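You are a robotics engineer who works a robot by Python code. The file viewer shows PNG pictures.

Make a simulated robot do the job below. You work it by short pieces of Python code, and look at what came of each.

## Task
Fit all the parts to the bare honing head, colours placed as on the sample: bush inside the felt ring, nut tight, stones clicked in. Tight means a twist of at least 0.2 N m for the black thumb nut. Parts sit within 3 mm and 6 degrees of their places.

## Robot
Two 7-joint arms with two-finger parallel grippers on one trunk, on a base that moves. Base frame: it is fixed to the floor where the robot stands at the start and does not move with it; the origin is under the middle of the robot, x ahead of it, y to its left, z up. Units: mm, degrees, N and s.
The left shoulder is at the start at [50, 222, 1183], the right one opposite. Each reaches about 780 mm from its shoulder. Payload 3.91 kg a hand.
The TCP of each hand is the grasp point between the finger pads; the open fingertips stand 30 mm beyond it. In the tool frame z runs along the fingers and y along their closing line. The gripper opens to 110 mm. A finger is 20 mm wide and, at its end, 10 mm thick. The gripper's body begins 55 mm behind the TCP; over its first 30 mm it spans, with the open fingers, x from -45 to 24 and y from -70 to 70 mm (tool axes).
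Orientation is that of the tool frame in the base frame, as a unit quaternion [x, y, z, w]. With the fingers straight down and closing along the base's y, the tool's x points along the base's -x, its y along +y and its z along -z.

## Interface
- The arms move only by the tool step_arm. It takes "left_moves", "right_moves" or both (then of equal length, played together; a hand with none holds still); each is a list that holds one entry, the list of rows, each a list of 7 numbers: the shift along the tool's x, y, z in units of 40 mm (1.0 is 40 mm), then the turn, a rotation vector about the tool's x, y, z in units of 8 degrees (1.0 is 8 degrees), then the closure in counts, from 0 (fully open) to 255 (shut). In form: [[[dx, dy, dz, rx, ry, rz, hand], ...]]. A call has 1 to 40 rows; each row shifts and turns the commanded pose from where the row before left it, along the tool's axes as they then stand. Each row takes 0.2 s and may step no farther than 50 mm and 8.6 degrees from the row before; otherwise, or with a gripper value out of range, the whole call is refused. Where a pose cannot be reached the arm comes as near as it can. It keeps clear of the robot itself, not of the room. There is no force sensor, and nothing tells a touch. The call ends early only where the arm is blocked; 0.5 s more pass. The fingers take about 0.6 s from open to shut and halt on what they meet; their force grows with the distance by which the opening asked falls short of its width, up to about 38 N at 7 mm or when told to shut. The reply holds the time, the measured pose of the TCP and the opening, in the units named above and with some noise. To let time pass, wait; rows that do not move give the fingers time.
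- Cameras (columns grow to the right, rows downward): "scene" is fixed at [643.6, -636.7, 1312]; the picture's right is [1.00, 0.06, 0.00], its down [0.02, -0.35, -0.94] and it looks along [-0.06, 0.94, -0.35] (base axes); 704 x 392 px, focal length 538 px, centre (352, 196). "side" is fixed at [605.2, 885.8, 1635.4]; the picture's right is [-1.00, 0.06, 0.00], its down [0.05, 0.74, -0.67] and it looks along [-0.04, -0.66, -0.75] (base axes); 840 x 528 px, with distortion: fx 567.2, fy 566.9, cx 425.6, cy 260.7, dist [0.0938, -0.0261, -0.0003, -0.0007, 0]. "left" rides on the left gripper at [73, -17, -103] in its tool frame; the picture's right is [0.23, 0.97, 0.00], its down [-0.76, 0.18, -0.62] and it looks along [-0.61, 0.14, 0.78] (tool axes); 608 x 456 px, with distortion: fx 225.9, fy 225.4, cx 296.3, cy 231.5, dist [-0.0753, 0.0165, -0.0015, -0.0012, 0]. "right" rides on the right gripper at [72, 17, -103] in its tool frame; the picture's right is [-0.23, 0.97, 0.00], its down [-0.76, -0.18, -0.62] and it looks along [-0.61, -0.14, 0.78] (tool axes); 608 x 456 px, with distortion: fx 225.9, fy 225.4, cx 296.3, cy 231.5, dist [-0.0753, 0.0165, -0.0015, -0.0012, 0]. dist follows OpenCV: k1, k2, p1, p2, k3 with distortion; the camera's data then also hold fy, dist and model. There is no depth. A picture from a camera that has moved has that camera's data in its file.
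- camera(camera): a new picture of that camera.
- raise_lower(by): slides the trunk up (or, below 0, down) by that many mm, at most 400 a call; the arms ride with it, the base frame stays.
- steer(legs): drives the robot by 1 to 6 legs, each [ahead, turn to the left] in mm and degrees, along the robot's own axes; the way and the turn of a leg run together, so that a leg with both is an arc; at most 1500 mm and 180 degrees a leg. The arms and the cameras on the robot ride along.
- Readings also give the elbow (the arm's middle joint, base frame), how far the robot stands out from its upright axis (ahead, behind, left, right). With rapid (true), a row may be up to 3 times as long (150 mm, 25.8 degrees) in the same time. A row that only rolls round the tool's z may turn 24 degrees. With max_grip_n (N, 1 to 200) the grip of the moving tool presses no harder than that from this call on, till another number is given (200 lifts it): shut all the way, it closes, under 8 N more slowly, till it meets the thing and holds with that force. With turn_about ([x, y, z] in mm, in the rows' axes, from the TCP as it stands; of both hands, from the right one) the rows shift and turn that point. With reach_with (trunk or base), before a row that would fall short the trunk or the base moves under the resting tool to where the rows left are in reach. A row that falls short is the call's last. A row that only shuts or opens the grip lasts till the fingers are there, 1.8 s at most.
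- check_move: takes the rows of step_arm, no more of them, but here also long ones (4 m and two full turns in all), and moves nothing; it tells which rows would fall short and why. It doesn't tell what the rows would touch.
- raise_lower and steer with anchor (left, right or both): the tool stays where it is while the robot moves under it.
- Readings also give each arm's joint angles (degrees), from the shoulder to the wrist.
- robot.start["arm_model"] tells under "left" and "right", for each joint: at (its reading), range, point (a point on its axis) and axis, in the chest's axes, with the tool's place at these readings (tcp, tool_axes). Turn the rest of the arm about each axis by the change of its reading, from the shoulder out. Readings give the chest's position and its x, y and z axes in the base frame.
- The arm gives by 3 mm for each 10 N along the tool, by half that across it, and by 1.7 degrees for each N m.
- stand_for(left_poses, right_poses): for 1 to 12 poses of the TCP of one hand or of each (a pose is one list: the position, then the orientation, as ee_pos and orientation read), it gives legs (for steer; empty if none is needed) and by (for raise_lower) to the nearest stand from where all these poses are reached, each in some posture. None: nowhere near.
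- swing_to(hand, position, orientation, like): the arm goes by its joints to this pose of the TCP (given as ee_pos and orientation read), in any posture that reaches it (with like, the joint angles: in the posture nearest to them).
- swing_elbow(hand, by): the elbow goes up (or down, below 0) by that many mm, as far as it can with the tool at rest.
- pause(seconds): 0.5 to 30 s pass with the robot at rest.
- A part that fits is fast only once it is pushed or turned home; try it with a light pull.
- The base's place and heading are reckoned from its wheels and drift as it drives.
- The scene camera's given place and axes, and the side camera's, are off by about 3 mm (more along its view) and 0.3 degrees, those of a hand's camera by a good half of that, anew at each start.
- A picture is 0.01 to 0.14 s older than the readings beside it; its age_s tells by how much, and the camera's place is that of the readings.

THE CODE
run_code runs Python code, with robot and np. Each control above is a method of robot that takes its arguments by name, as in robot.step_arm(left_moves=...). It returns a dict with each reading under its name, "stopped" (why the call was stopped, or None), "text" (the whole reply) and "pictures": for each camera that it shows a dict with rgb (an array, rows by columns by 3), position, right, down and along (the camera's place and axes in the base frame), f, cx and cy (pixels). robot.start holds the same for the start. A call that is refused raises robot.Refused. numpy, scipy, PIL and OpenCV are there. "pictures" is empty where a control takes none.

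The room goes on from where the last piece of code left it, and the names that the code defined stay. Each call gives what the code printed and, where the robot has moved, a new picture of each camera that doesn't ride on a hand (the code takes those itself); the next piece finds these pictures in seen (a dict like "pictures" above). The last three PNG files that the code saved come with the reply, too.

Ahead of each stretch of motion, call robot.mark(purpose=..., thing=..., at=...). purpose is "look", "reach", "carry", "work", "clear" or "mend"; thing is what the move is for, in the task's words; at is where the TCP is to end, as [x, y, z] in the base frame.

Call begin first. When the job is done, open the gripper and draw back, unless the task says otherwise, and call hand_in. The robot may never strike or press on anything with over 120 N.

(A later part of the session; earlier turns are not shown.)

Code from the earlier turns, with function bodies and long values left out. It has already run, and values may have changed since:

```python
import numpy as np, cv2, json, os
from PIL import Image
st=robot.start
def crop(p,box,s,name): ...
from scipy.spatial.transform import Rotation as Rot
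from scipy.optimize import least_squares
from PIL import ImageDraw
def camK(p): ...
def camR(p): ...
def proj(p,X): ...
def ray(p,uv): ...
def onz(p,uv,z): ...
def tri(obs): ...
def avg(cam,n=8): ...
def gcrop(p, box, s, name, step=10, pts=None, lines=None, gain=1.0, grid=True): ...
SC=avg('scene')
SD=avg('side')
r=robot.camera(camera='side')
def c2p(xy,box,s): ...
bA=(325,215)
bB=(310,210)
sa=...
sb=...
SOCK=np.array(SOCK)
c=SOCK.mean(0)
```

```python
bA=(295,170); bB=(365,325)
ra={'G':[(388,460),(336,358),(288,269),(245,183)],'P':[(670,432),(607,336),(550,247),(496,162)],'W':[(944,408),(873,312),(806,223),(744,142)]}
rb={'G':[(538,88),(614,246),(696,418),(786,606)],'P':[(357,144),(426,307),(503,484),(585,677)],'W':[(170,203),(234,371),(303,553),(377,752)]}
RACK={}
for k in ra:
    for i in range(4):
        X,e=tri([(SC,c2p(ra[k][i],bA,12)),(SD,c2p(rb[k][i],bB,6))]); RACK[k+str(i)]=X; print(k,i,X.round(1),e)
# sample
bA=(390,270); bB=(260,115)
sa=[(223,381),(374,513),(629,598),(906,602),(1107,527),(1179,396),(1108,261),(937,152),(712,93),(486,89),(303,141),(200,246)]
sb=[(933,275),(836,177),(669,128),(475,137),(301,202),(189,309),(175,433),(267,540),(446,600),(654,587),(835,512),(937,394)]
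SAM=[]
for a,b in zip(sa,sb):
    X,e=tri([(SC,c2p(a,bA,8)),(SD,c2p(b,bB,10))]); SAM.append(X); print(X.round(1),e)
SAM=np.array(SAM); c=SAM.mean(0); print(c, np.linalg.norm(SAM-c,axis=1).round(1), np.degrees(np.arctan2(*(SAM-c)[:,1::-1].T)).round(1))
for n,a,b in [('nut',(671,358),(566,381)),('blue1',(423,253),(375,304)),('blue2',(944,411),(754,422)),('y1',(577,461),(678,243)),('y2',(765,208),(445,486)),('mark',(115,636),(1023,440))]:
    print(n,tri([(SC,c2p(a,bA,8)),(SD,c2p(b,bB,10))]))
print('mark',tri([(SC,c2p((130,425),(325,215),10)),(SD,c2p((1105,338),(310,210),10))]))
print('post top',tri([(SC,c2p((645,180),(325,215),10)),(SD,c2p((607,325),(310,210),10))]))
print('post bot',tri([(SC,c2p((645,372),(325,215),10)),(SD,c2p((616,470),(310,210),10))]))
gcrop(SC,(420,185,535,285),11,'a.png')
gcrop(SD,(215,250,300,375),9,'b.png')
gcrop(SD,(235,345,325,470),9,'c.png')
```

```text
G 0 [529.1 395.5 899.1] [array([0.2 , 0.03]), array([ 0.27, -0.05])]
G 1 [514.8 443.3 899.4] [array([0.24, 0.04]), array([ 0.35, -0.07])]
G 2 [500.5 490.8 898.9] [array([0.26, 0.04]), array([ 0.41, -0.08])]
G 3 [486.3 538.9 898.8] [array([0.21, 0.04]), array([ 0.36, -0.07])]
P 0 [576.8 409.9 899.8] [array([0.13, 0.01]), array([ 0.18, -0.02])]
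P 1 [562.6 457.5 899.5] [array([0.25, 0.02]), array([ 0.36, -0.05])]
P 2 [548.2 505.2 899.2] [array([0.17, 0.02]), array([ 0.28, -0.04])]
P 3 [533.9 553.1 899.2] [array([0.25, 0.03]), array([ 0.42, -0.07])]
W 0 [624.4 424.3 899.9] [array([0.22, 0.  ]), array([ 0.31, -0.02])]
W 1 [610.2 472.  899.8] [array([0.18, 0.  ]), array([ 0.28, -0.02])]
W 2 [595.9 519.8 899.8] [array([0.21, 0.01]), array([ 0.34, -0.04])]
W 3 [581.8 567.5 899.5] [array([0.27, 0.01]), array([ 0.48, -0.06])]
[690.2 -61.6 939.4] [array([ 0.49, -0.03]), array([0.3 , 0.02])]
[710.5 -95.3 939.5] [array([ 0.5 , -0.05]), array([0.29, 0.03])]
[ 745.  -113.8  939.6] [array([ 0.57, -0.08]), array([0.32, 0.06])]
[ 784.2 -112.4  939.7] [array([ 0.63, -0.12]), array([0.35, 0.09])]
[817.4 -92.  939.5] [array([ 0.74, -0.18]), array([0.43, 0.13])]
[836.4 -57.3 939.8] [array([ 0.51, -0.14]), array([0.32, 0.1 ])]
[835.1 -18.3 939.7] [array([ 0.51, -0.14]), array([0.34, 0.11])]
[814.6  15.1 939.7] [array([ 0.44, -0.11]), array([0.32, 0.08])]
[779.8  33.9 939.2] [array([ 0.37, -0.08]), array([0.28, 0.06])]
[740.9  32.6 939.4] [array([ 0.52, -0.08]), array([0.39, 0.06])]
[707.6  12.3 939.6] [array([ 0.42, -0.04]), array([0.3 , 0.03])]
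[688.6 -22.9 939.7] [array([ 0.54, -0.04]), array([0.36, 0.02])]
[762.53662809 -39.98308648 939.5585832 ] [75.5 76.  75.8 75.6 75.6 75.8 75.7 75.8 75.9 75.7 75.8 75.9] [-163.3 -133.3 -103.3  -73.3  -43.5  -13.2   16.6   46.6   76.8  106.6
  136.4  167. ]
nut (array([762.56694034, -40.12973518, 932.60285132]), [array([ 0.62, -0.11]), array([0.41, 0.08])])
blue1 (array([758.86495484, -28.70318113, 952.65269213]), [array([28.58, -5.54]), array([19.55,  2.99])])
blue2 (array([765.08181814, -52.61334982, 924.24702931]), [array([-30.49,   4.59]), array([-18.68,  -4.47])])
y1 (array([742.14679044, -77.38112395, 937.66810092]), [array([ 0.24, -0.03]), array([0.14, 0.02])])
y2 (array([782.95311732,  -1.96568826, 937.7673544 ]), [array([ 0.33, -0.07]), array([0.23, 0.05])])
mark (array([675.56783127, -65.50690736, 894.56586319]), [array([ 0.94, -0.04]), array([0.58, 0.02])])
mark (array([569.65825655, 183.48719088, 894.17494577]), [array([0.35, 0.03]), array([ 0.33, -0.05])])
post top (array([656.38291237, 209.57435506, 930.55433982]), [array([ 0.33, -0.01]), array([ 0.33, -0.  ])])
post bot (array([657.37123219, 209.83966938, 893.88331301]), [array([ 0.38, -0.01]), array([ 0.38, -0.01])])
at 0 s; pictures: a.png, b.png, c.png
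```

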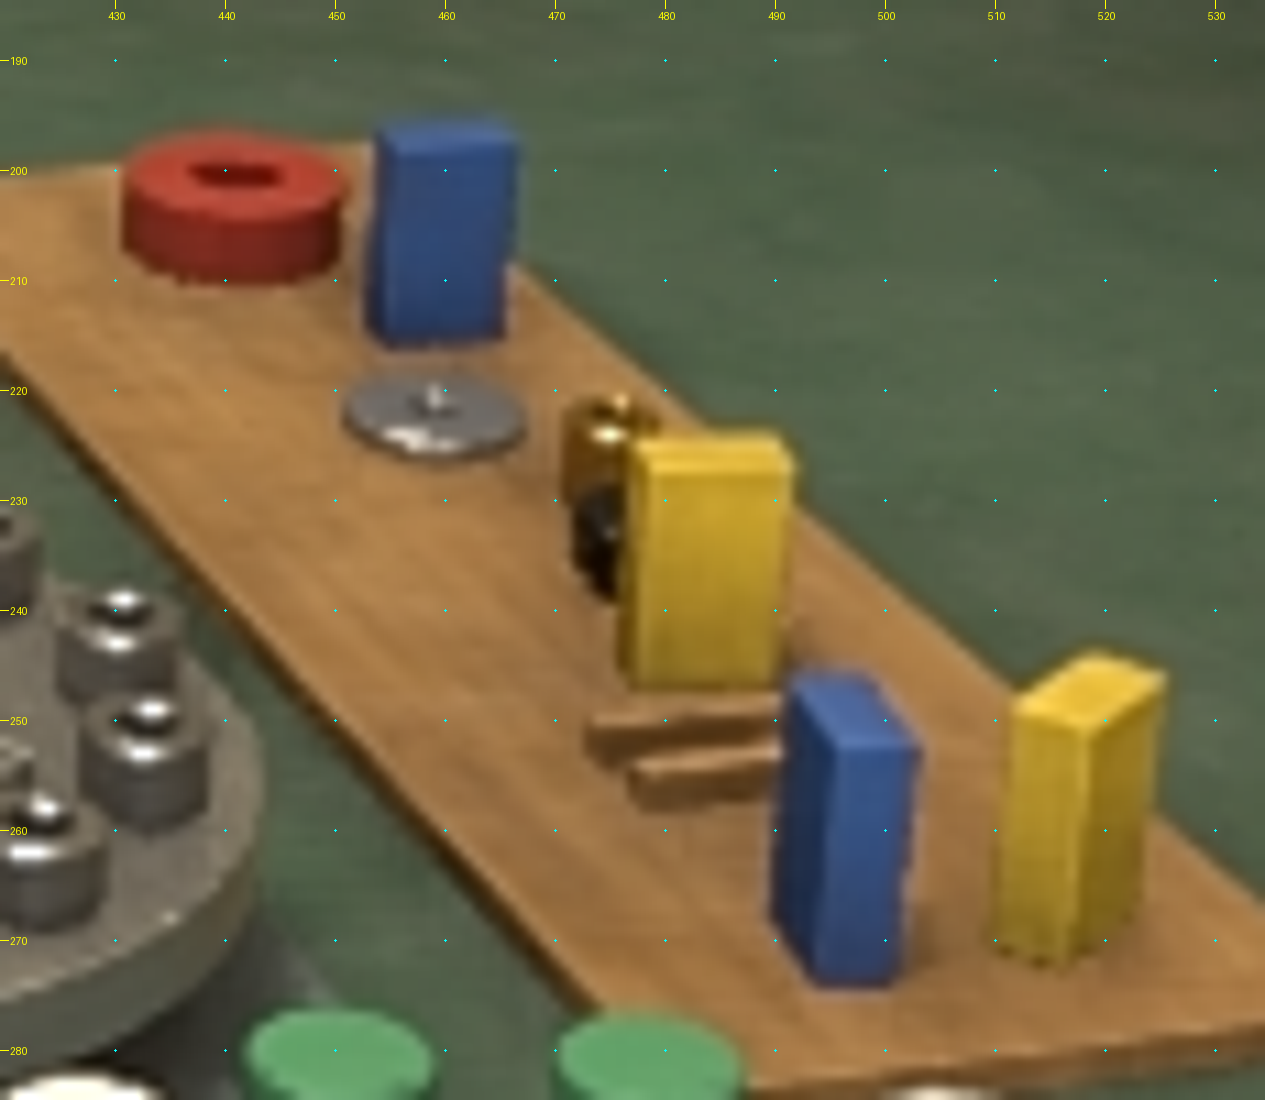

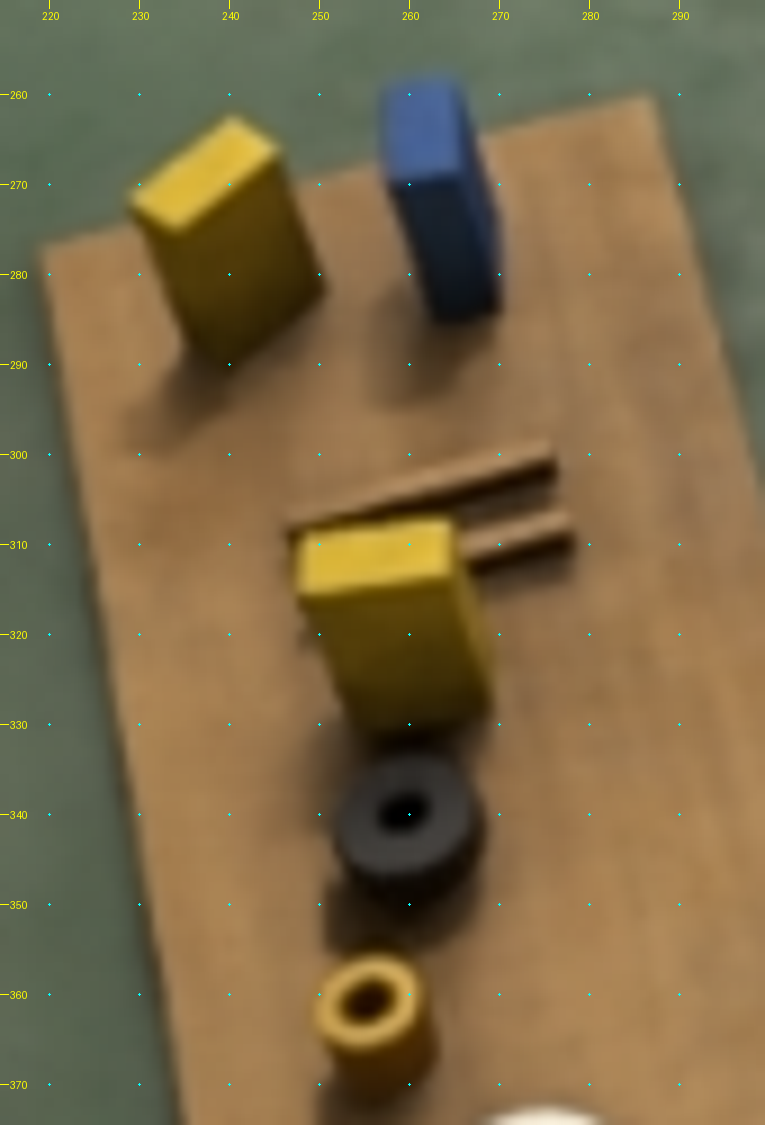

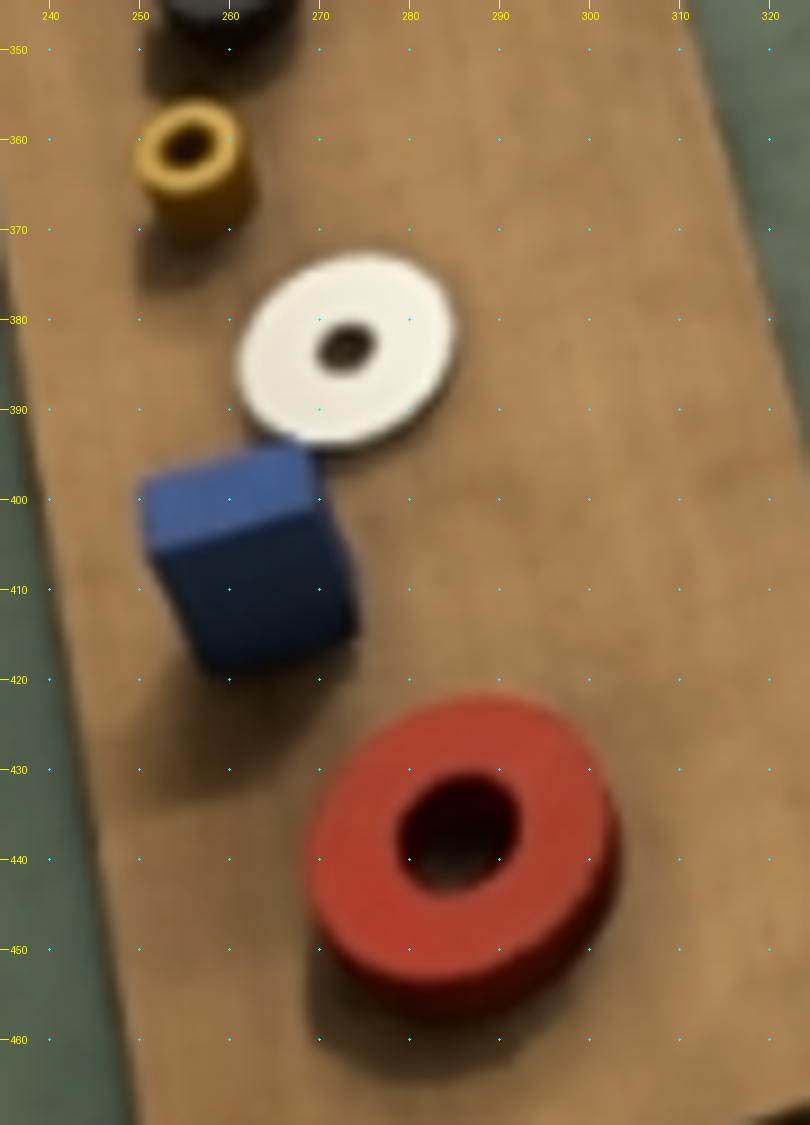

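```python
A=lambda xy:(SC,c2p(xy,(420,185),11)); B=lambda xy:(SD,c2p(xy,(215,250),9)); C=lambda xy:(SD,c2p(xy,(235,345),9))
def T(n,*o):
    X,e=tri(o); print(n,X.round(1),e); return X
ring=T('ring',A((234,174)),C((458,834)))
wash=T('washer',A((434,408)),C((346,349)))
bush=T('bush',A((612,415)),C((187,146)))
blk={}
blk['B1']=[T('B1',A(a),C(b)) for a,b in [((372,121),(148,552)),((505,117),(320,508)),((521,142),(300,438)),((387,146),(136,484))][:0]]
# far-side camera sees mirrored: corner order
blk['B1']=[T('B1',A(a),C(b)) for a,b in [((372,122),(320,508)),((505,117),(148,552)),((521,142),(136,484)),((387,146),(303,438))]]
blk['Y1']=[T('Y1',A(a),B(b)) for a,b in [((622,437),(455,573)),((780,432),(297,595)),((798,468),(298,533)),((641,472),(452,519))]]
blk['B2']=[T('B2',A(a),B(b)) for a,b in [((789,675),(461,172)),((868,670),(386,180)),((922,740),(382,82)),((838,747),(455,74))]]
blk['Y2']=[T('Y2',A(a),B(b)) for a,b in [((1012,702),(281,149)),((1095,650),(177,230)),((1168,675),(129,199)),((1087,725),(233,116))]]
for k,v in blk.items():
    v=np.array(v); print(k,v.mean(0).round(1),[ (np.linalg.norm(v[i]-v[(i+1)%4]).round(1), np.degrees(np.arctan2(*(v[(i+1)%4]-v[i])[1::-1])).round(1)) for i in range(4)])
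T('tray corner',(SC,c2p((1165,737),(400,185),8)),B((40,247)))
T('tray corner',(SC,c2p((55,140),(400,185),8)),(SD,c2p((462,740),(210,250),3.5)))
T('rack corner',(SC,c2p((1140,620),(295,170),12)),(SD,c2p((42,215),(365,325),6)))
T('rack corner',(SC,c2p((255,712),(295,170),12)),(SD,c2p((588,45),(365,325),6)))
T('rail',A((585,722)),B((571,517)))
for z in (868,872,876,880): print(z,onz(SD,B((404,812))[1],z))
print(T('blue1',(SC,c2p((423,253),(390,270),8)),(SD,c2p((754,422),(260,115),10))))
print(T('blue2',(SC,c2p((944,411),(390,270),8)),(SD,c2p((375,304),(260,115),10))))
# table edge
for uv in [(360,69),(470,283),(612,527)]: print(onz(SD,uv,850))
for uv in [(263,168),(318,390)]: print(onz(SC,uv,850))
T('table corner',(SC,(263,168)),(st['pictures']['left'],(505,182)))
```

```text
ring [777.2 524.  872.7] [array([ 0.3 , -0.06]), array([0.51, 0.03])]
washer [807.8 430.9 860.5] [array([ 0.37, -0.08]), array([0.54, 0.05])]
bush [835.7 397.6 874. ] [array([ 0.37, -0.09]), array([0.52, 0.07])]
B1 [798.5 481.9 900.3] [array([ 0.1 , -0.02]), array([0.16, 0.01])]
B1 [824.8 487.  899.8] [array([-0.23,  0.06]), array([-0.38, -0.04])]
B1 [827.4 475.1 899.3] [array([ 0.25, -0.07]), array([0.41, 0.05])]
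B1 [801.4 469.7 900.1] [array([ 0.7 , -0.16]), array([1.11, 0.11])]
Y1 [824.7 326.9 899.9] [array([ 0.41, -0.1 ]), array([0.51, 0.08])]
Y1 [851.9 329.8 900.1] [array([ 0.13, -0.04]), array([0.17, 0.03])]
Y1 [853.2 315.9 899.6] [array([ 0.48, -0.14]), array([0.59, 0.12])]
Y1 [826.5 314.2 898.9] [array([ 0.65, -0.17]), array([0.8 , 0.14])]
B2 [835.9 231.8 899.8] [array([ 0.11, -0.03]), array([0.11, 0.02])]
B2 [849.  233.6 900.3] [array([ 0.32, -0.09]), array([0.35, 0.08])]
B2 [852.8 208.6 900.5] [array([ 0.47, -0.13]), array([0.48, 0.11])]
B2 [839.5 206.7 899.8] [array([ 0.44, -0.12]), array([0.45, 0.1 ])]
Y2 [869.7 224.1 899.9] [array([ 0.33, -0.1 ]), array([0.36, 0.09])]
Y2 [886.4 243.2 900.2] [array([ 0., -0.]), array([0., 0.])]
Y2 [896.2 234.9 900.1] [array([ 0.13, -0.04]), array([0.14, 0.04])]
Y2 [879.6 215.6 900.4] [array([ 0.42, -0.13]), array([0.44, 0.11])]
B1 [813.  478.4 899.9] [(np.float64(26.8), np.float64(11.0)), (np.float64(12.2), np.float64(-77.6)), (np.float64(26.6), np.float64(-168.2)), (np.float64(12.5), np.float64(103.1))]
Y1 [839.1 321.7 899.6] [(np.float64(27.4), np.float64(6.2)), (np.float64(14.0), np.float64(-84.7)), (np.float64(26.8), np.float64(-176.3)), (np.float64(12.8), np.float64(98.2))]
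B2 [844.3 220.2 900.1] [(np.float64(13.2), np.float64(7.6)), (np.float64(25.2), np.float64(-81.5)), (np.float64(13.4), np.float64(-171.9)), (np.float64(25.4), np.float64(98.1))]
Y2 [882.9 229.4 900.2] [(np.float64(25.3), np.float64(49.0)), (np.float64(12.8), np.float64(-40.2)), (np.float64(25.5), np.float64(-130.7)), (np.float64(13.0), np.float64(139.1))]
tray corner [928.2 207.3 855.6] [array([ 0.46, -0.15]), array([0.47, 0.13])]
tray corner [700.4 555.6 854.6] [array([ 0.24, -0.02]), array([ 0.42, -0.01])]
rack corner [659.1 405.7 868.1] [array([-0.,  0.]), array([-0.01,  0.  ])]
rack corner [510.2 360.6 866.4] [array([0.51, 0.08]), array([ 0.63, -0.12])]
rail [815.6 287.7 863.6] [array([ 0.53, -0.12]), array([0.61, 0.09])]
868 [[837.32251127 354.8470272  868.        ]]
872 [[836.11259461 357.61456941 872.        ]]
876 [[834.90267795 360.38211162 876.        ]]
880 [[833.69276129 363.14965383 880.        ]]
blue1 [724.8 -19.1 937.4] [array([ 0.23, -0.03]), array([0.16, 0.02])]
[724.75358312 -19.10016804 937.40761977]
blue2 [800.6 -60.2 937.6] [array([ 0.62, -0.14]), array([0.39, 0.1 ])]
[800.60860611 -60.18614724 937.593047  ]
[[ 688.30572102 -494.18786316  850.        ]]
[[484.41424665 245.34125451 850.        ]]
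[[350.72334683 659.65664801 850.        ]]
[[301.07921799 813.22556786 850.        ]]
[[568.1472759  -94.69024269 850.        ]]
table corner [295.1 834.1 842.4] [array([-0.36,  0.29]), array([0.1 , 0.71])]
at 0 s; pictures: none, as the robot has not moved
```

```python
def Rpsi(psi): return Rot.from_euler('z',psi,degrees=True)*Rot.from_quat([0,1,0,0])
def pose7(p,psi): return list(map(float,p))+list(map(float,Rpsi(psi).as_quat()))
AM=st['arm_model']['left']
def fk(q,AM=AM):
    Rm=np.eye(3); t=np.zeros(3); el=None
    for i in range(7):
        a=np.array(AM['axis'][i]); p=np.array(AM['point'][i])
        if i==3: el=Rm@p+t
        Ri=Rot.from_rotvec(a/np.linalg.norm(a)*np.radians(q[i]-AM['at'][i])).as_matrix()
        t=Rm@(p-Ri@p)+t; Rm=Rm@Ri
    return Rm@np.array(AM['tcp'])+t, Rm@np.array(AM['tool_axes']).T, el
rng=np.array(AM['range'])
def ik(p,psi,q0):
    Rt=Rpsi(psi).as_matrix()
    def f(q):
        P,Rm,_=fk(q); return np.r_[P-p,300*Rot.from_matrix(Rm@Rt.T).as_rotvec(),0.02*(q-q0)]
    s=least_squares(f,np.clip(q0,rng[:,0]+1,rng[:,1]-1),bounds=(rng[:,0],rng[:,1])); return s.x,np.linalg.norm(s.fun[:6])
q0=np.array(AM['at'])
tg=[((836,398,890),90),((836,398,890),-90),((777,524,890),-52),((883,229,910),49),((844,220,910),-82),((657,210,930),0),((657,210,930),90),((657,210,930),-90),((584,188,1000),-73),((486,539,910),0),((657,210,1020),0)]
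for dx in (150,200,250):
    print('dx',dx)
    for p,psi in tg:
        q,e=ik(np.array(p)-[dx,0,1183.7],psi,q0); print(p,psi,q.round(0),round(e,1),(fk(q)[2]+[dx,0,1183.7]).round(0))
print(robot.stand_for(left_poses=[pose7(p,psi) for p,psi in tg])['text'])
print(onz(SD,(628,430),100),onz(SD,(607,350),450),onz(SD,(607,350),550))
Image.fromarray(SD['rgb']).resize((1260,792)).save('a.png')
```

```text
dx 150
(836, 398, 890) 90 [ 78.  18. -57.   8.  60. -76.  78.] 68.9 [ 484.  301. 1135.]
(836, 398, 890) -90 [  78.   19.  -61.    8.   64.  -76. -102.] 68.9 [ 484.  301. 1135.]
(777, 524, 890) -52 [ 77.  31. -59.   8.  64. -76. -76.] 61.6 [ 461.  359. 1135.]
(883, 229, 910) 49 [-66. 147.  39.  72. 123. -49.  71.] 182.6 [ 441.  374. 1274.]
(844, 220, 910) -82 [-66. 147.  40.  75. 121. -50. -57.] 155.0 [ 441.  374. 1274.]
(657, 210, 930) 0 [-66. 147.  42.  90. 114. -56.  41.] 20.3 [ 441.  373. 1275.]
(657, 210, 930) 90 [-66. 147.  42.  90. 114. -56. 131.] 20.3 [ 441.  373. 1275.]
(657, 210, 930) -90 [-66. 147.  42.  90. 114. -56. -49.] 20.3 [ 441.  373. 1275.]
(584, 188, 1000) -73 [-52. 147.  40. 106. 117. -59. -22.] 0.0 [ 412.  373. 1329.]
(486, 539, 910) 0 [ 21.  93. -39.  92.  92. -71.   0.] 0.0 [ 213.  520. 1193.]
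(657, 210, 1020) 0 [-62. 147.  51.  85. 117. -71.  39.] 0.0 [ 433.  371. 1295.]
dx 200
(836, 398, 890) 90 [ 78.  20. -64.   8.  66. -79.  77.] 28.5 [ 532.  307. 1133.]
(836, 398, 890) -90 [  78.   20.  -67.    8.   69.  -79. -103.] 28.5 [ 532.  307. 1133.]
(777, 524, 890) -52 [ 77.  33. -64.   8.  70. -79. -78.] 24.7 [ 505.  368. 1133.]
(883, 229, 910) 49 [-66. 147.  39.  74. 122. -50.  73.] 144.1 [ 491.  374. 1274.]
(844, 220, 910) -82 [-66. 147.  39.  78. 120. -51. -54.] 117.7 [ 491.  374. 1274.]
(657, 210, 930) 0 [  57.   42.  -57.   99.   67. -102.   48.] 0.0 [ 453.  407. 1066.]
(657, 210, 930) 90 [-63. 147.  39.  99. 111. -54. 138.] 0.0 [ 486.  374. 1285.]
(657, 210, 930) -90 [ 61.  43. -63.  99.  70. -99. -41.] 0.0 [ 455.  413. 1081.]
(584, 188, 1000) -73 [-44. 147.  34. 118. 117. -53. -16.] 0.0 [ 440.  375. 1356.]
(486, 539, 910) 0 [ 22. 105. -53. 101. 100. -59.  -1.] 0.0 [ 238.  514. 1245.]
(657, 210, 1020) 0 [-50. 147.  38. 100. 122. -62.  43.] 0.0 [ 456.  374. 1337.]
dx 250
(836, 398, 890) 90 [ 70.  32. -59.  32.  64. -87.  87.] 0.0 [ 550.  364. 1106.]
(836, 398, 890) -90 [ 72.  33. -66.  32.  70. -85. -92.] 0.1 [ 551.  367. 1112.]
(777, 524, 890) -52 [ 69.  46. -61.  32.  71. -85. -69.] 0.1 [ 508.  424. 1113.]
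(883, 229, 910) 49 [-66. 147.  38.  78. 121. -51.  76.] 106.9 [ 541.  374. 1274.]
(844, 220, 910) -82 [-66. 147.  39.  81. 119. -52. -51.] 82.1 [ 541.  374. 1274.]
(657, 210, 930) 0 [  52.   47.  -55.  111.   68. -104.   54.] 0.0 [ 477.  428. 1060.]
(657, 210, 930) 90 [-56. 147.  31. 111. 109. -47. 146.] 0.0 [ 521.  376. 1313.]
(657, 210, 930) -90 [  56.   49.  -60.  111.   71. -100.  -35.] 0.0 [ 480.  434. 1075.]
(584, 188, 1000) -73 [-37. 147.  30. 130. 115. -48. -10.] 0.0 [ 468.  377. 1375.]
(486, 539, 910) 0 [ 28. 113. -65. 108. 102. -51.  -4.] 0.0 [ 261.  503. 1277.]
(657, 210, 1020) 0 [-41. 147.  30. 113. 123. -55.  47.] 0.0 [ 479.  376. 1366.]
legs: [[0.0, 14.0], [309.2, 0.0], [0.0, -29.0]]
by: -100.0
[[-12.11465503 195.77829883 100.        ]] [[115.73374078 149.72629061 450.        ]] [[157.02497237 211.82125512 550.        ]]
at 0 s; pictures: scene, side, a.png
```

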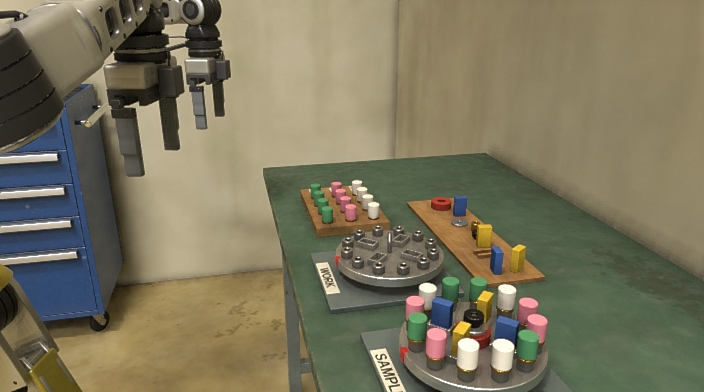

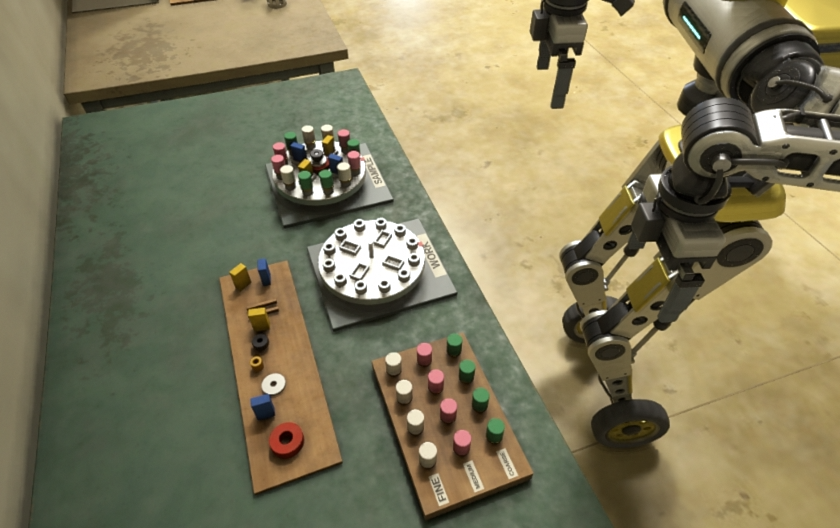

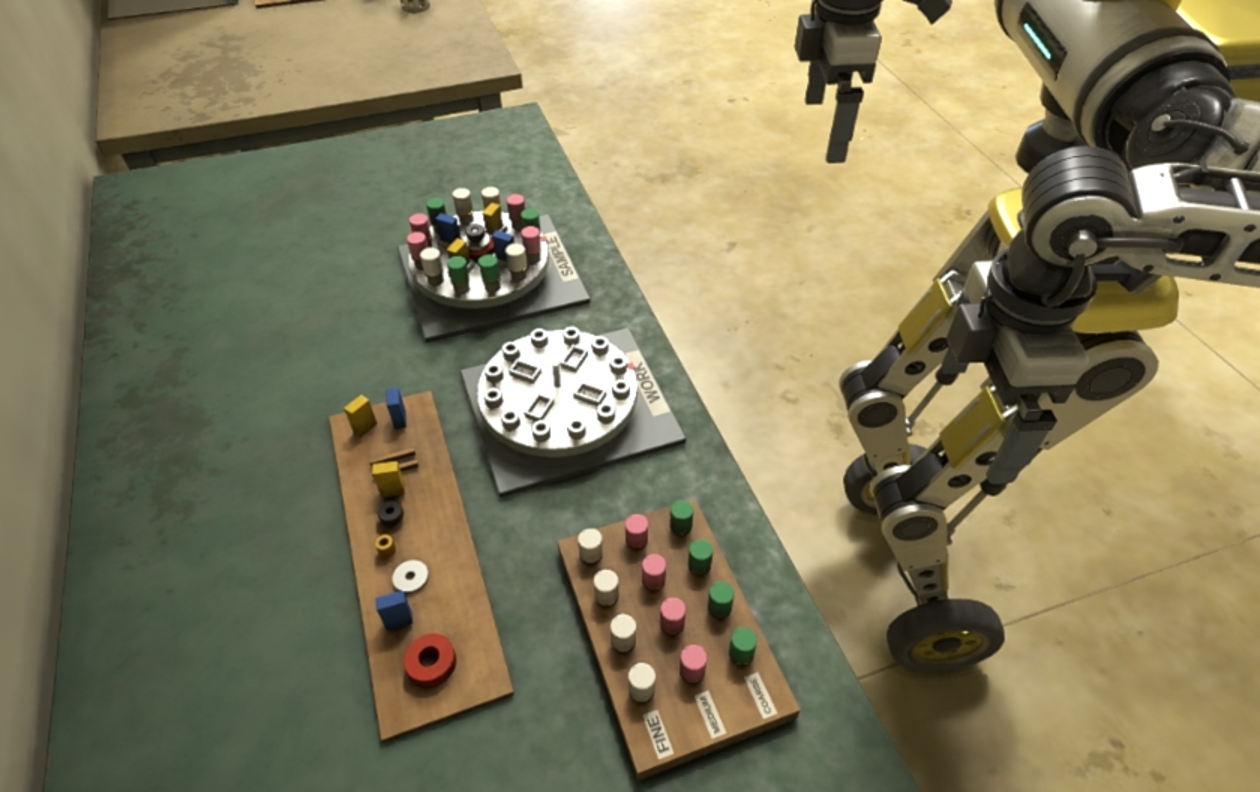

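```python
def psi_of(q):
    M=Rot.from_quat(q).as_matrix(); return np.degrees(np.arctan2(-M[1,0],-M[0,0]))
def rows_from(P0,R0,way):
    rows=[]; P=np.array(P0,float); Rr=R0
    for p,Rn,h in way:
        d=Rr.inv().apply(np.array(p,float)-P)/40; w=np.degrees((Rr.inv()*Rn).as_rotvec())/8
        rows.append([float(x) for x in np.r_[d,w]]+[float(h)]); P=np.array(p,float); Rr=Rn
    return rows
L0=np.array(st['left_ee_pos']); R0=np.array(st['right_ee_pos'])
dx=290
def chk(seq):
    way=[(np.array(p)-[dx,0,0],Rpsi(s),0) for p,s in seq]
    lr=rows_from(L0,Rpsi(0),way)
    rr=rows_from(R0,Rpsi(0),[((200,-380,1080),Rpsi(0),0)]*len(way))
    return robot.check_move(left_moves=[lr],right_moves=[rr])['text']
print(chk([((836,398,980),-80),((836,398,890),-80),((836,398,1000),-80),((657,210,1000),-73),((657,210,925),-73),((657,210,1000),-73),((777,524,980),-52),((777,524,888),-52),((777,524,980),-52),((657,210,1000),-73)]))
print(chk([((883,229,980),49),((883,229,905),49),((883,229,1000),49),((657,210,1000),60),((844,220,980),-82),((844,220,905),-82),((813,478,980),11),((813,478,905),11)]))
print(chk([((486,539,960),0),((486,539,905),0),((529,395,960),0),((529,395,905),0),((584,188,1000),-73),((584,188,940),-73),((605,155,940),-43),((640,136,940),-13),((583,227,940),77)]))
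print(chk([((657,210,1000),0),((657,210,950),90),((657,210,950),120),((657,210,950),0),((657,210,950),-120),((657,210,950),-200)]))
print(onz(SD,(665,135),850),onz(SD,(727,222),850),onz(SD,(650,277),650))
```

```text
right hand would fall short: row 1 (row 1: joint 4 at its end (1 is at the shoulder); short by 111.0 mm and 0.0 degrees; another posture of the arm reaches the last pose; with reach_with the robot looks for a place from which the rows are in reach)
right hand would fall short: row 1 (row 1: joint 4 at its end (1 is at the shoulder); short by 98.0 mm and 0.0 degrees; another posture of the arm reaches the last pose; with reach_with the robot looks for a place from which the rows are in reach)
right hand would fall short: row 1 (row 1: joint 4 at its end (1 is at the shoulder); short by 98.0 mm and 0.0 degrees; another posture of the arm reaches the last pose; with reach_with the robot looks for a place from which the rows are in reach)
left hand would fall short: row 3 (row 3: joint 2, 7 at its end (1 is at the shoulder); short by 1.0 mm and 7.0 degrees; another posture of the arm reaches the last pose; with reach_with the robot looks for a place from which the rows are in reach)
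right hand would fall short: row 1 (row 1: joint 4 at its end (1 is at the shoulder); short by 98.0 mm and 0.0 degrees; another posture of the arm reaches the last pose; with reach_with the robot looks for a place from which the rows are in reach)
[[  -3.99137442 -158.41282455  850.        ]] [[-26.16782264 124.31094412 850.        ]] [[ 50.18030854  89.94083639 650.        ]]
at 0 s; pictures: scene, side
```

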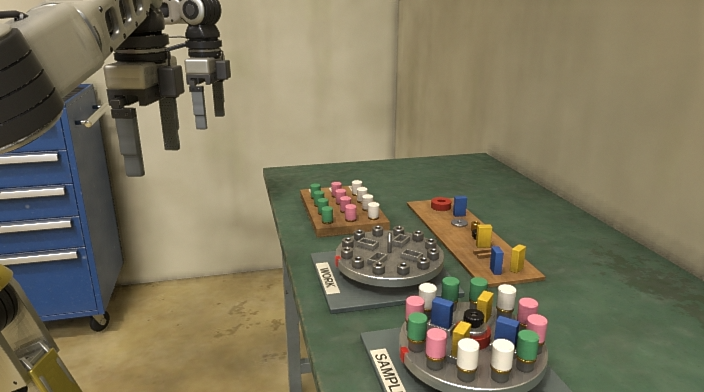

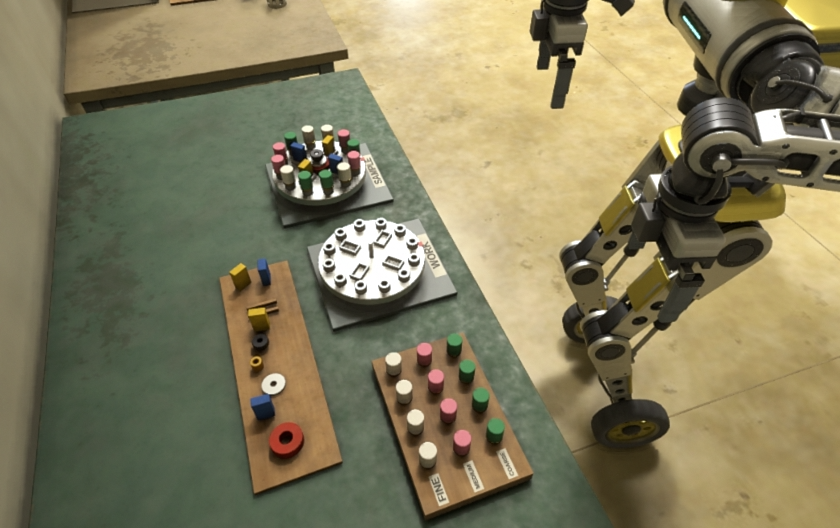

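```python
LOG=[]
def show(r,keys=('t','left_ee_pos','left_width','left_joint angles','left_elbow','chest position')):
    M=Rot.from_quat(r['left_orientation']).as_matrix()
    print({k:r.get(k) for k in keys},'psi %.2f'%psi_of(r['left_orientation']),'tilt',np.degrees(M[:2,2]).round(2),'stopped:',r['stopped'])
way=[((300,-230,1130),Rpsi(0),0),((240,-470,1100),Rpsi(0),0)]
print(robot.check_move(right_moves=[rows_from(R0,Rpsi(0),way)])['text'])
robot.mark(purpose='reach',thing='bush',at=[576,435,1101])
r=robot.steer(legs=[[290,0]]); print(r['text'])
```

```text
every row is in reach
t: 2.3
left_ee_pos: [572.4, 435.6, 1102.1]
left_orientation: [-0.003, 1.0, 0.0, 0.0]
left_width: 109.8
left_joint angles: [34.4, 112.4, -25.4, 117.9, 111.3, -90.8, 16.8]
left_elbow: [292.1, 500.8, 1280.3]
right_ee_pos: [627.6, 34.6, 1138.2]
right_orientation: [-0.002, 1.0, 0.001, 0.0]
right_width: 109.8
right_joint angles: [101.6, 7.7, -74.1, 98.3, -75.6, 105.1, -85.8]
right_elbow: [629.4, -241.8, 1246.1]
trunk travel left (down, up): [-425.0, 57.0]
robot x, y, heading: [289.9, -2.3, 0.5]
stands out: [402.0, 293.0, 567.0, 297.0]
chest position: [289.4, -1.5, 1183.4]
chest axes: [[1.0, 0.004, -0.0003], [-0.004, 1.0, 0.0], [0.0003, 0.0, 1.0]]
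at 2 s; pictures: scene, side
```

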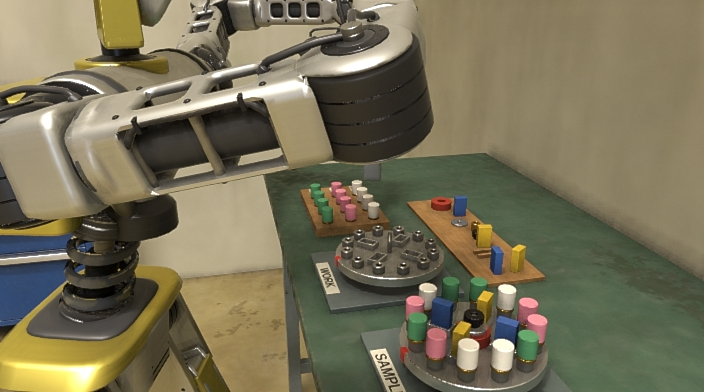

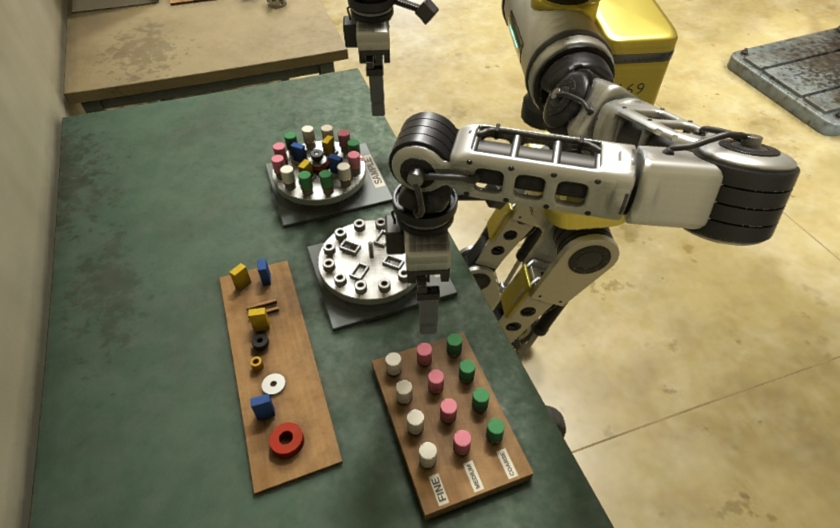

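```python
rs=[robot.camera(camera='left') for i in range(12)]
print(rs[0].keys()); print(rs[0]['text'])
for r_ in rs[:6]:
    p=r_['pictures']['left']; print(p['position'],p['right'],p['along'])
LP0=avg('left',12)
pts=np.vstack([proj(LP0,list(RACK.values())),proj(LP0,SOCK)])
gcrop(LP0,(0,0,608,330),2.4,'a.png',step=50,pts=pts)
```

```text
dict_keys(['stopped', 'text', 'taken', 'pictures'])
taken
[ 501.   417.1 1203.8] [-2.313e-01  9.728e-01 -5.000e-04] [ 0.6074  0.1441 -0.7812]
[ 501.   417.1 1203.8] [-2.313e-01  9.728e-01 -5.000e-04] [ 0.6074  0.1441 -0.7812]
[ 501.   417.1 1203.8] [-2.313e-01  9.728e-01 -5.000e-04] [ 0.6074  0.1441 -0.7812]
[ 501.   417.1 1203.8] [-2.313e-01  9.728e-01 -5.000e-04] [ 0.6074  0.1441 -0.7812]
[ 501.   417.1 1203.8] [-2.313e-01  9.728e-01 -5.000e-04] [ 0.6074  0.1441 -0.7812]
[ 501.   417.1 1203.8] [-2.313e-01  9.728e-01 -5.000e-04] [ 0.6074  0.1441 -0.7812]
at 2 s; pictures: a.png
```

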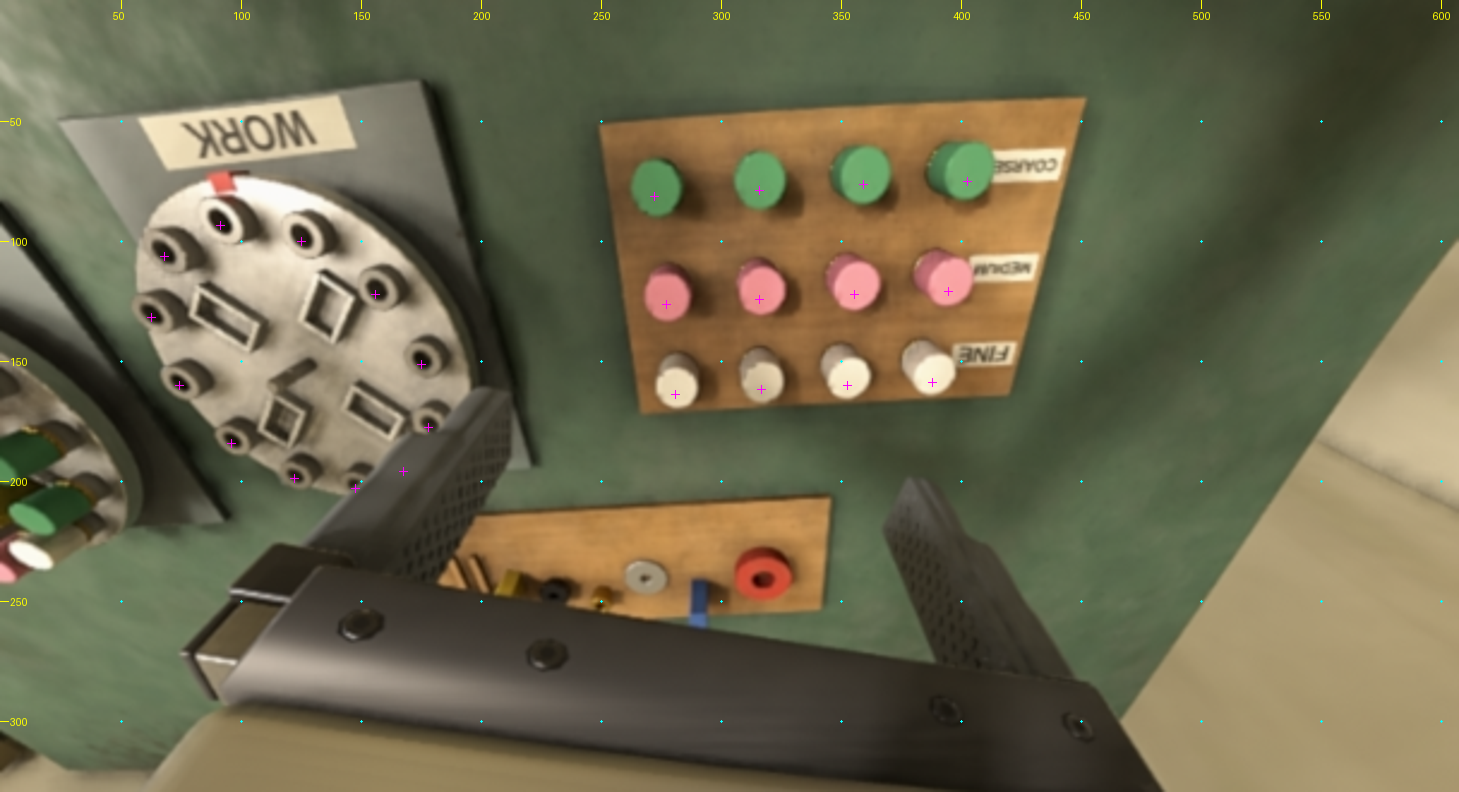

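```python
def prof(n):
    t=np.arange(1,n+1)/n; return 0.5*(t+ (3*t**2-2*t**3))
Rc=np.array(r['right_ee_pos']); Rq=Rot.from_quat(r['right_orientation'])
P1=np.array([600,-230,1130.]); P2=np.array([520,-470,1100.])
way=[((1-s)**2*Rc+2*s*(1-s)*np.array([620,-260,1130.])+s*s*P2,Rq,0) for s in prof(15)]
rr=rows_from(Rc,Rq,way); print(np.linalg.norm(np.array(rr)[:,:3],axis=1).max()*40, robot.check_move(right_moves=[rr])['text'])
robot.mark(purpose='clear',thing='honing head',at=P2.tolist())
r=robot.step_arm(right_moves=[rr]); print(r['right_ee_pos'],r['right_elbow'],r['stopped']); show(r)
hp=np.array([831.5,398.5,990])
q,e=ik(hp-np.array(r['chest position']),-73.3,np.array([85,45,-85,60,85,-85,-75.])); print(q.round(0),e,fk(q)[2]+r['chest position'])
```

```text
43.482944801167875 every row is in reach
[520.3, -470.2, 1100.0] [255.0, -508.0, 1183.8] None
{'t': 5.8, 'left_ee_pos': [572.6, 435.6, 1102.0], 'left_width': 109.8, 'left_joint angles': [34.5, 112.4, -26.1, 118.2, 111.0, -90.3, 16.8], 'left_elbow': [292.3, 497.7, 1282.5], 'chest position': [288.6, -0.9, 1185.4]} psi 0.34 tilt [0. 0.] stopped: None
[ 87.  50. -85.  61.  87. -91. -62.] 0.00228748902971481 [ 545.33403812  436.12680025 1174.99888196]
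at 6 s; pictures: scene, side
```

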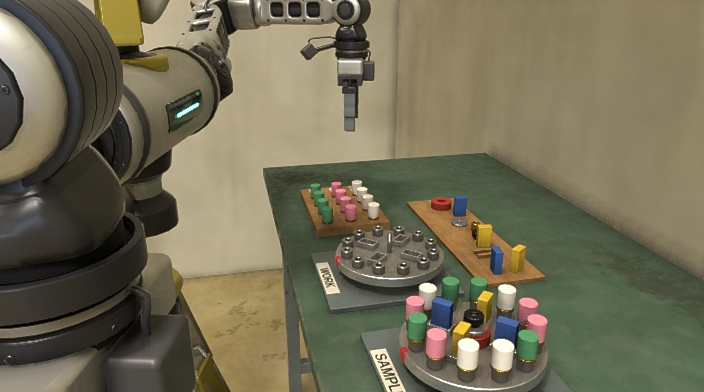

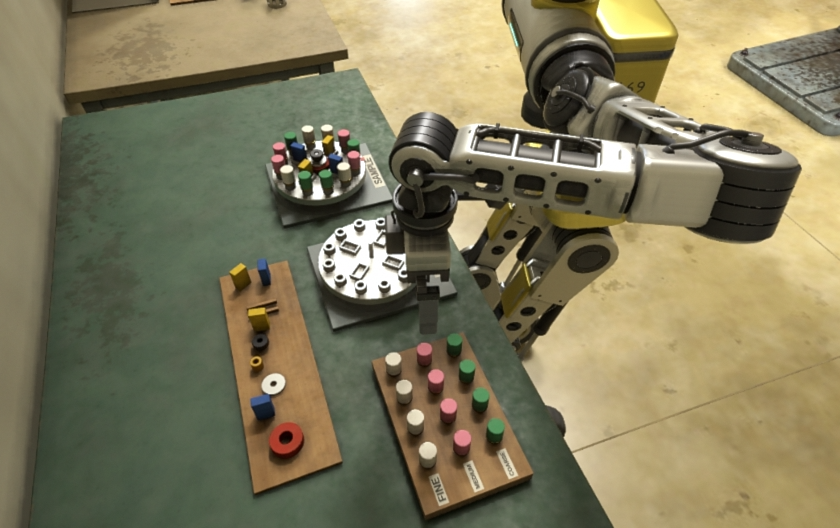

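```python
HIST=[]
def snap(r,n=6):
    p=avg('left',n); p['ee']=np.array(r['left_ee_pos']); p['q']=np.array(r['left_orientation']); p['w']=r['left_width']; p['t']=r['t']
    Rt=Rot.from_quat(p['q']); p['off']=Rt.inv().apply(p['position']-p['ee']); p['Rct']=camR(p)@Rt.as_matrix()
    HIST.append(p); return p
LP1=snap(r,8); print(LP1['position'],LP1['right'],LP1['along'],LP1['off'])
g0=cv2.cvtColor(LP0['rgb'],cv2.COLOR_RGB2GRAY)[30:180,230:470].astype(np.float32); g1=cv2.cvtColor(LP1['rgb'],cv2.COLOR_RGB2GRAY)[30:180,230:470].astype(np.float32)
print(cv2.findTransformECC(g0,g1,np.eye(2,3,dtype=np.float32),cv2.MOTION_TRANSLATION)[1], proj(LP1,RACK['P1'])-proj(LP0,RACK['P1']))
robot.mark(purpose='reach',thing='bush',at=[831.5,398.5,890])
r=robot.swing_to(hand='left',position=hp.tolist(),orientation=Rpsi(-73.3).as_quat().tolist(),like=[float(x) for x in q]); show(r)
LP2=snap(r); print(LP2['off'])
gcrop(LP2,(0,0,608,330),2.4,'a.png',step=50,pts=proj(LP2,[bush,wash,ring]+list(SOCK)))
```

```text
[ 501.2  417.1 1203.7] [-2.314e-01  9.728e-01 -3.000e-04] [ 0.6069  0.1442 -0.7816] [  71.50971381  -18.07127086 -101.7       ]
[[ 1.          0.         -0.11447451]
 [ 0.          1.          0.12976453]] [[-0.00420973  0.01836422]]
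{'t': 8.4, 'left_ee_pos': [832.2, 399.0, 990.5], 'left_width': 109.8, 'left_joint angles': [84.4, 49.1, -80.3, 60.7, 84.4, -93.1, -62.4], 'left_elbow': [547.5, 434.7, 1163.5], 'chest position': [289.0, -1.0, 1183.4]} psi -73.33 tilt [-0.04 -0.25] stopped: None
[  71.74504421  -17.01159343 -102.75326915]
at 8 s; pictures: scene, side, a.png
```

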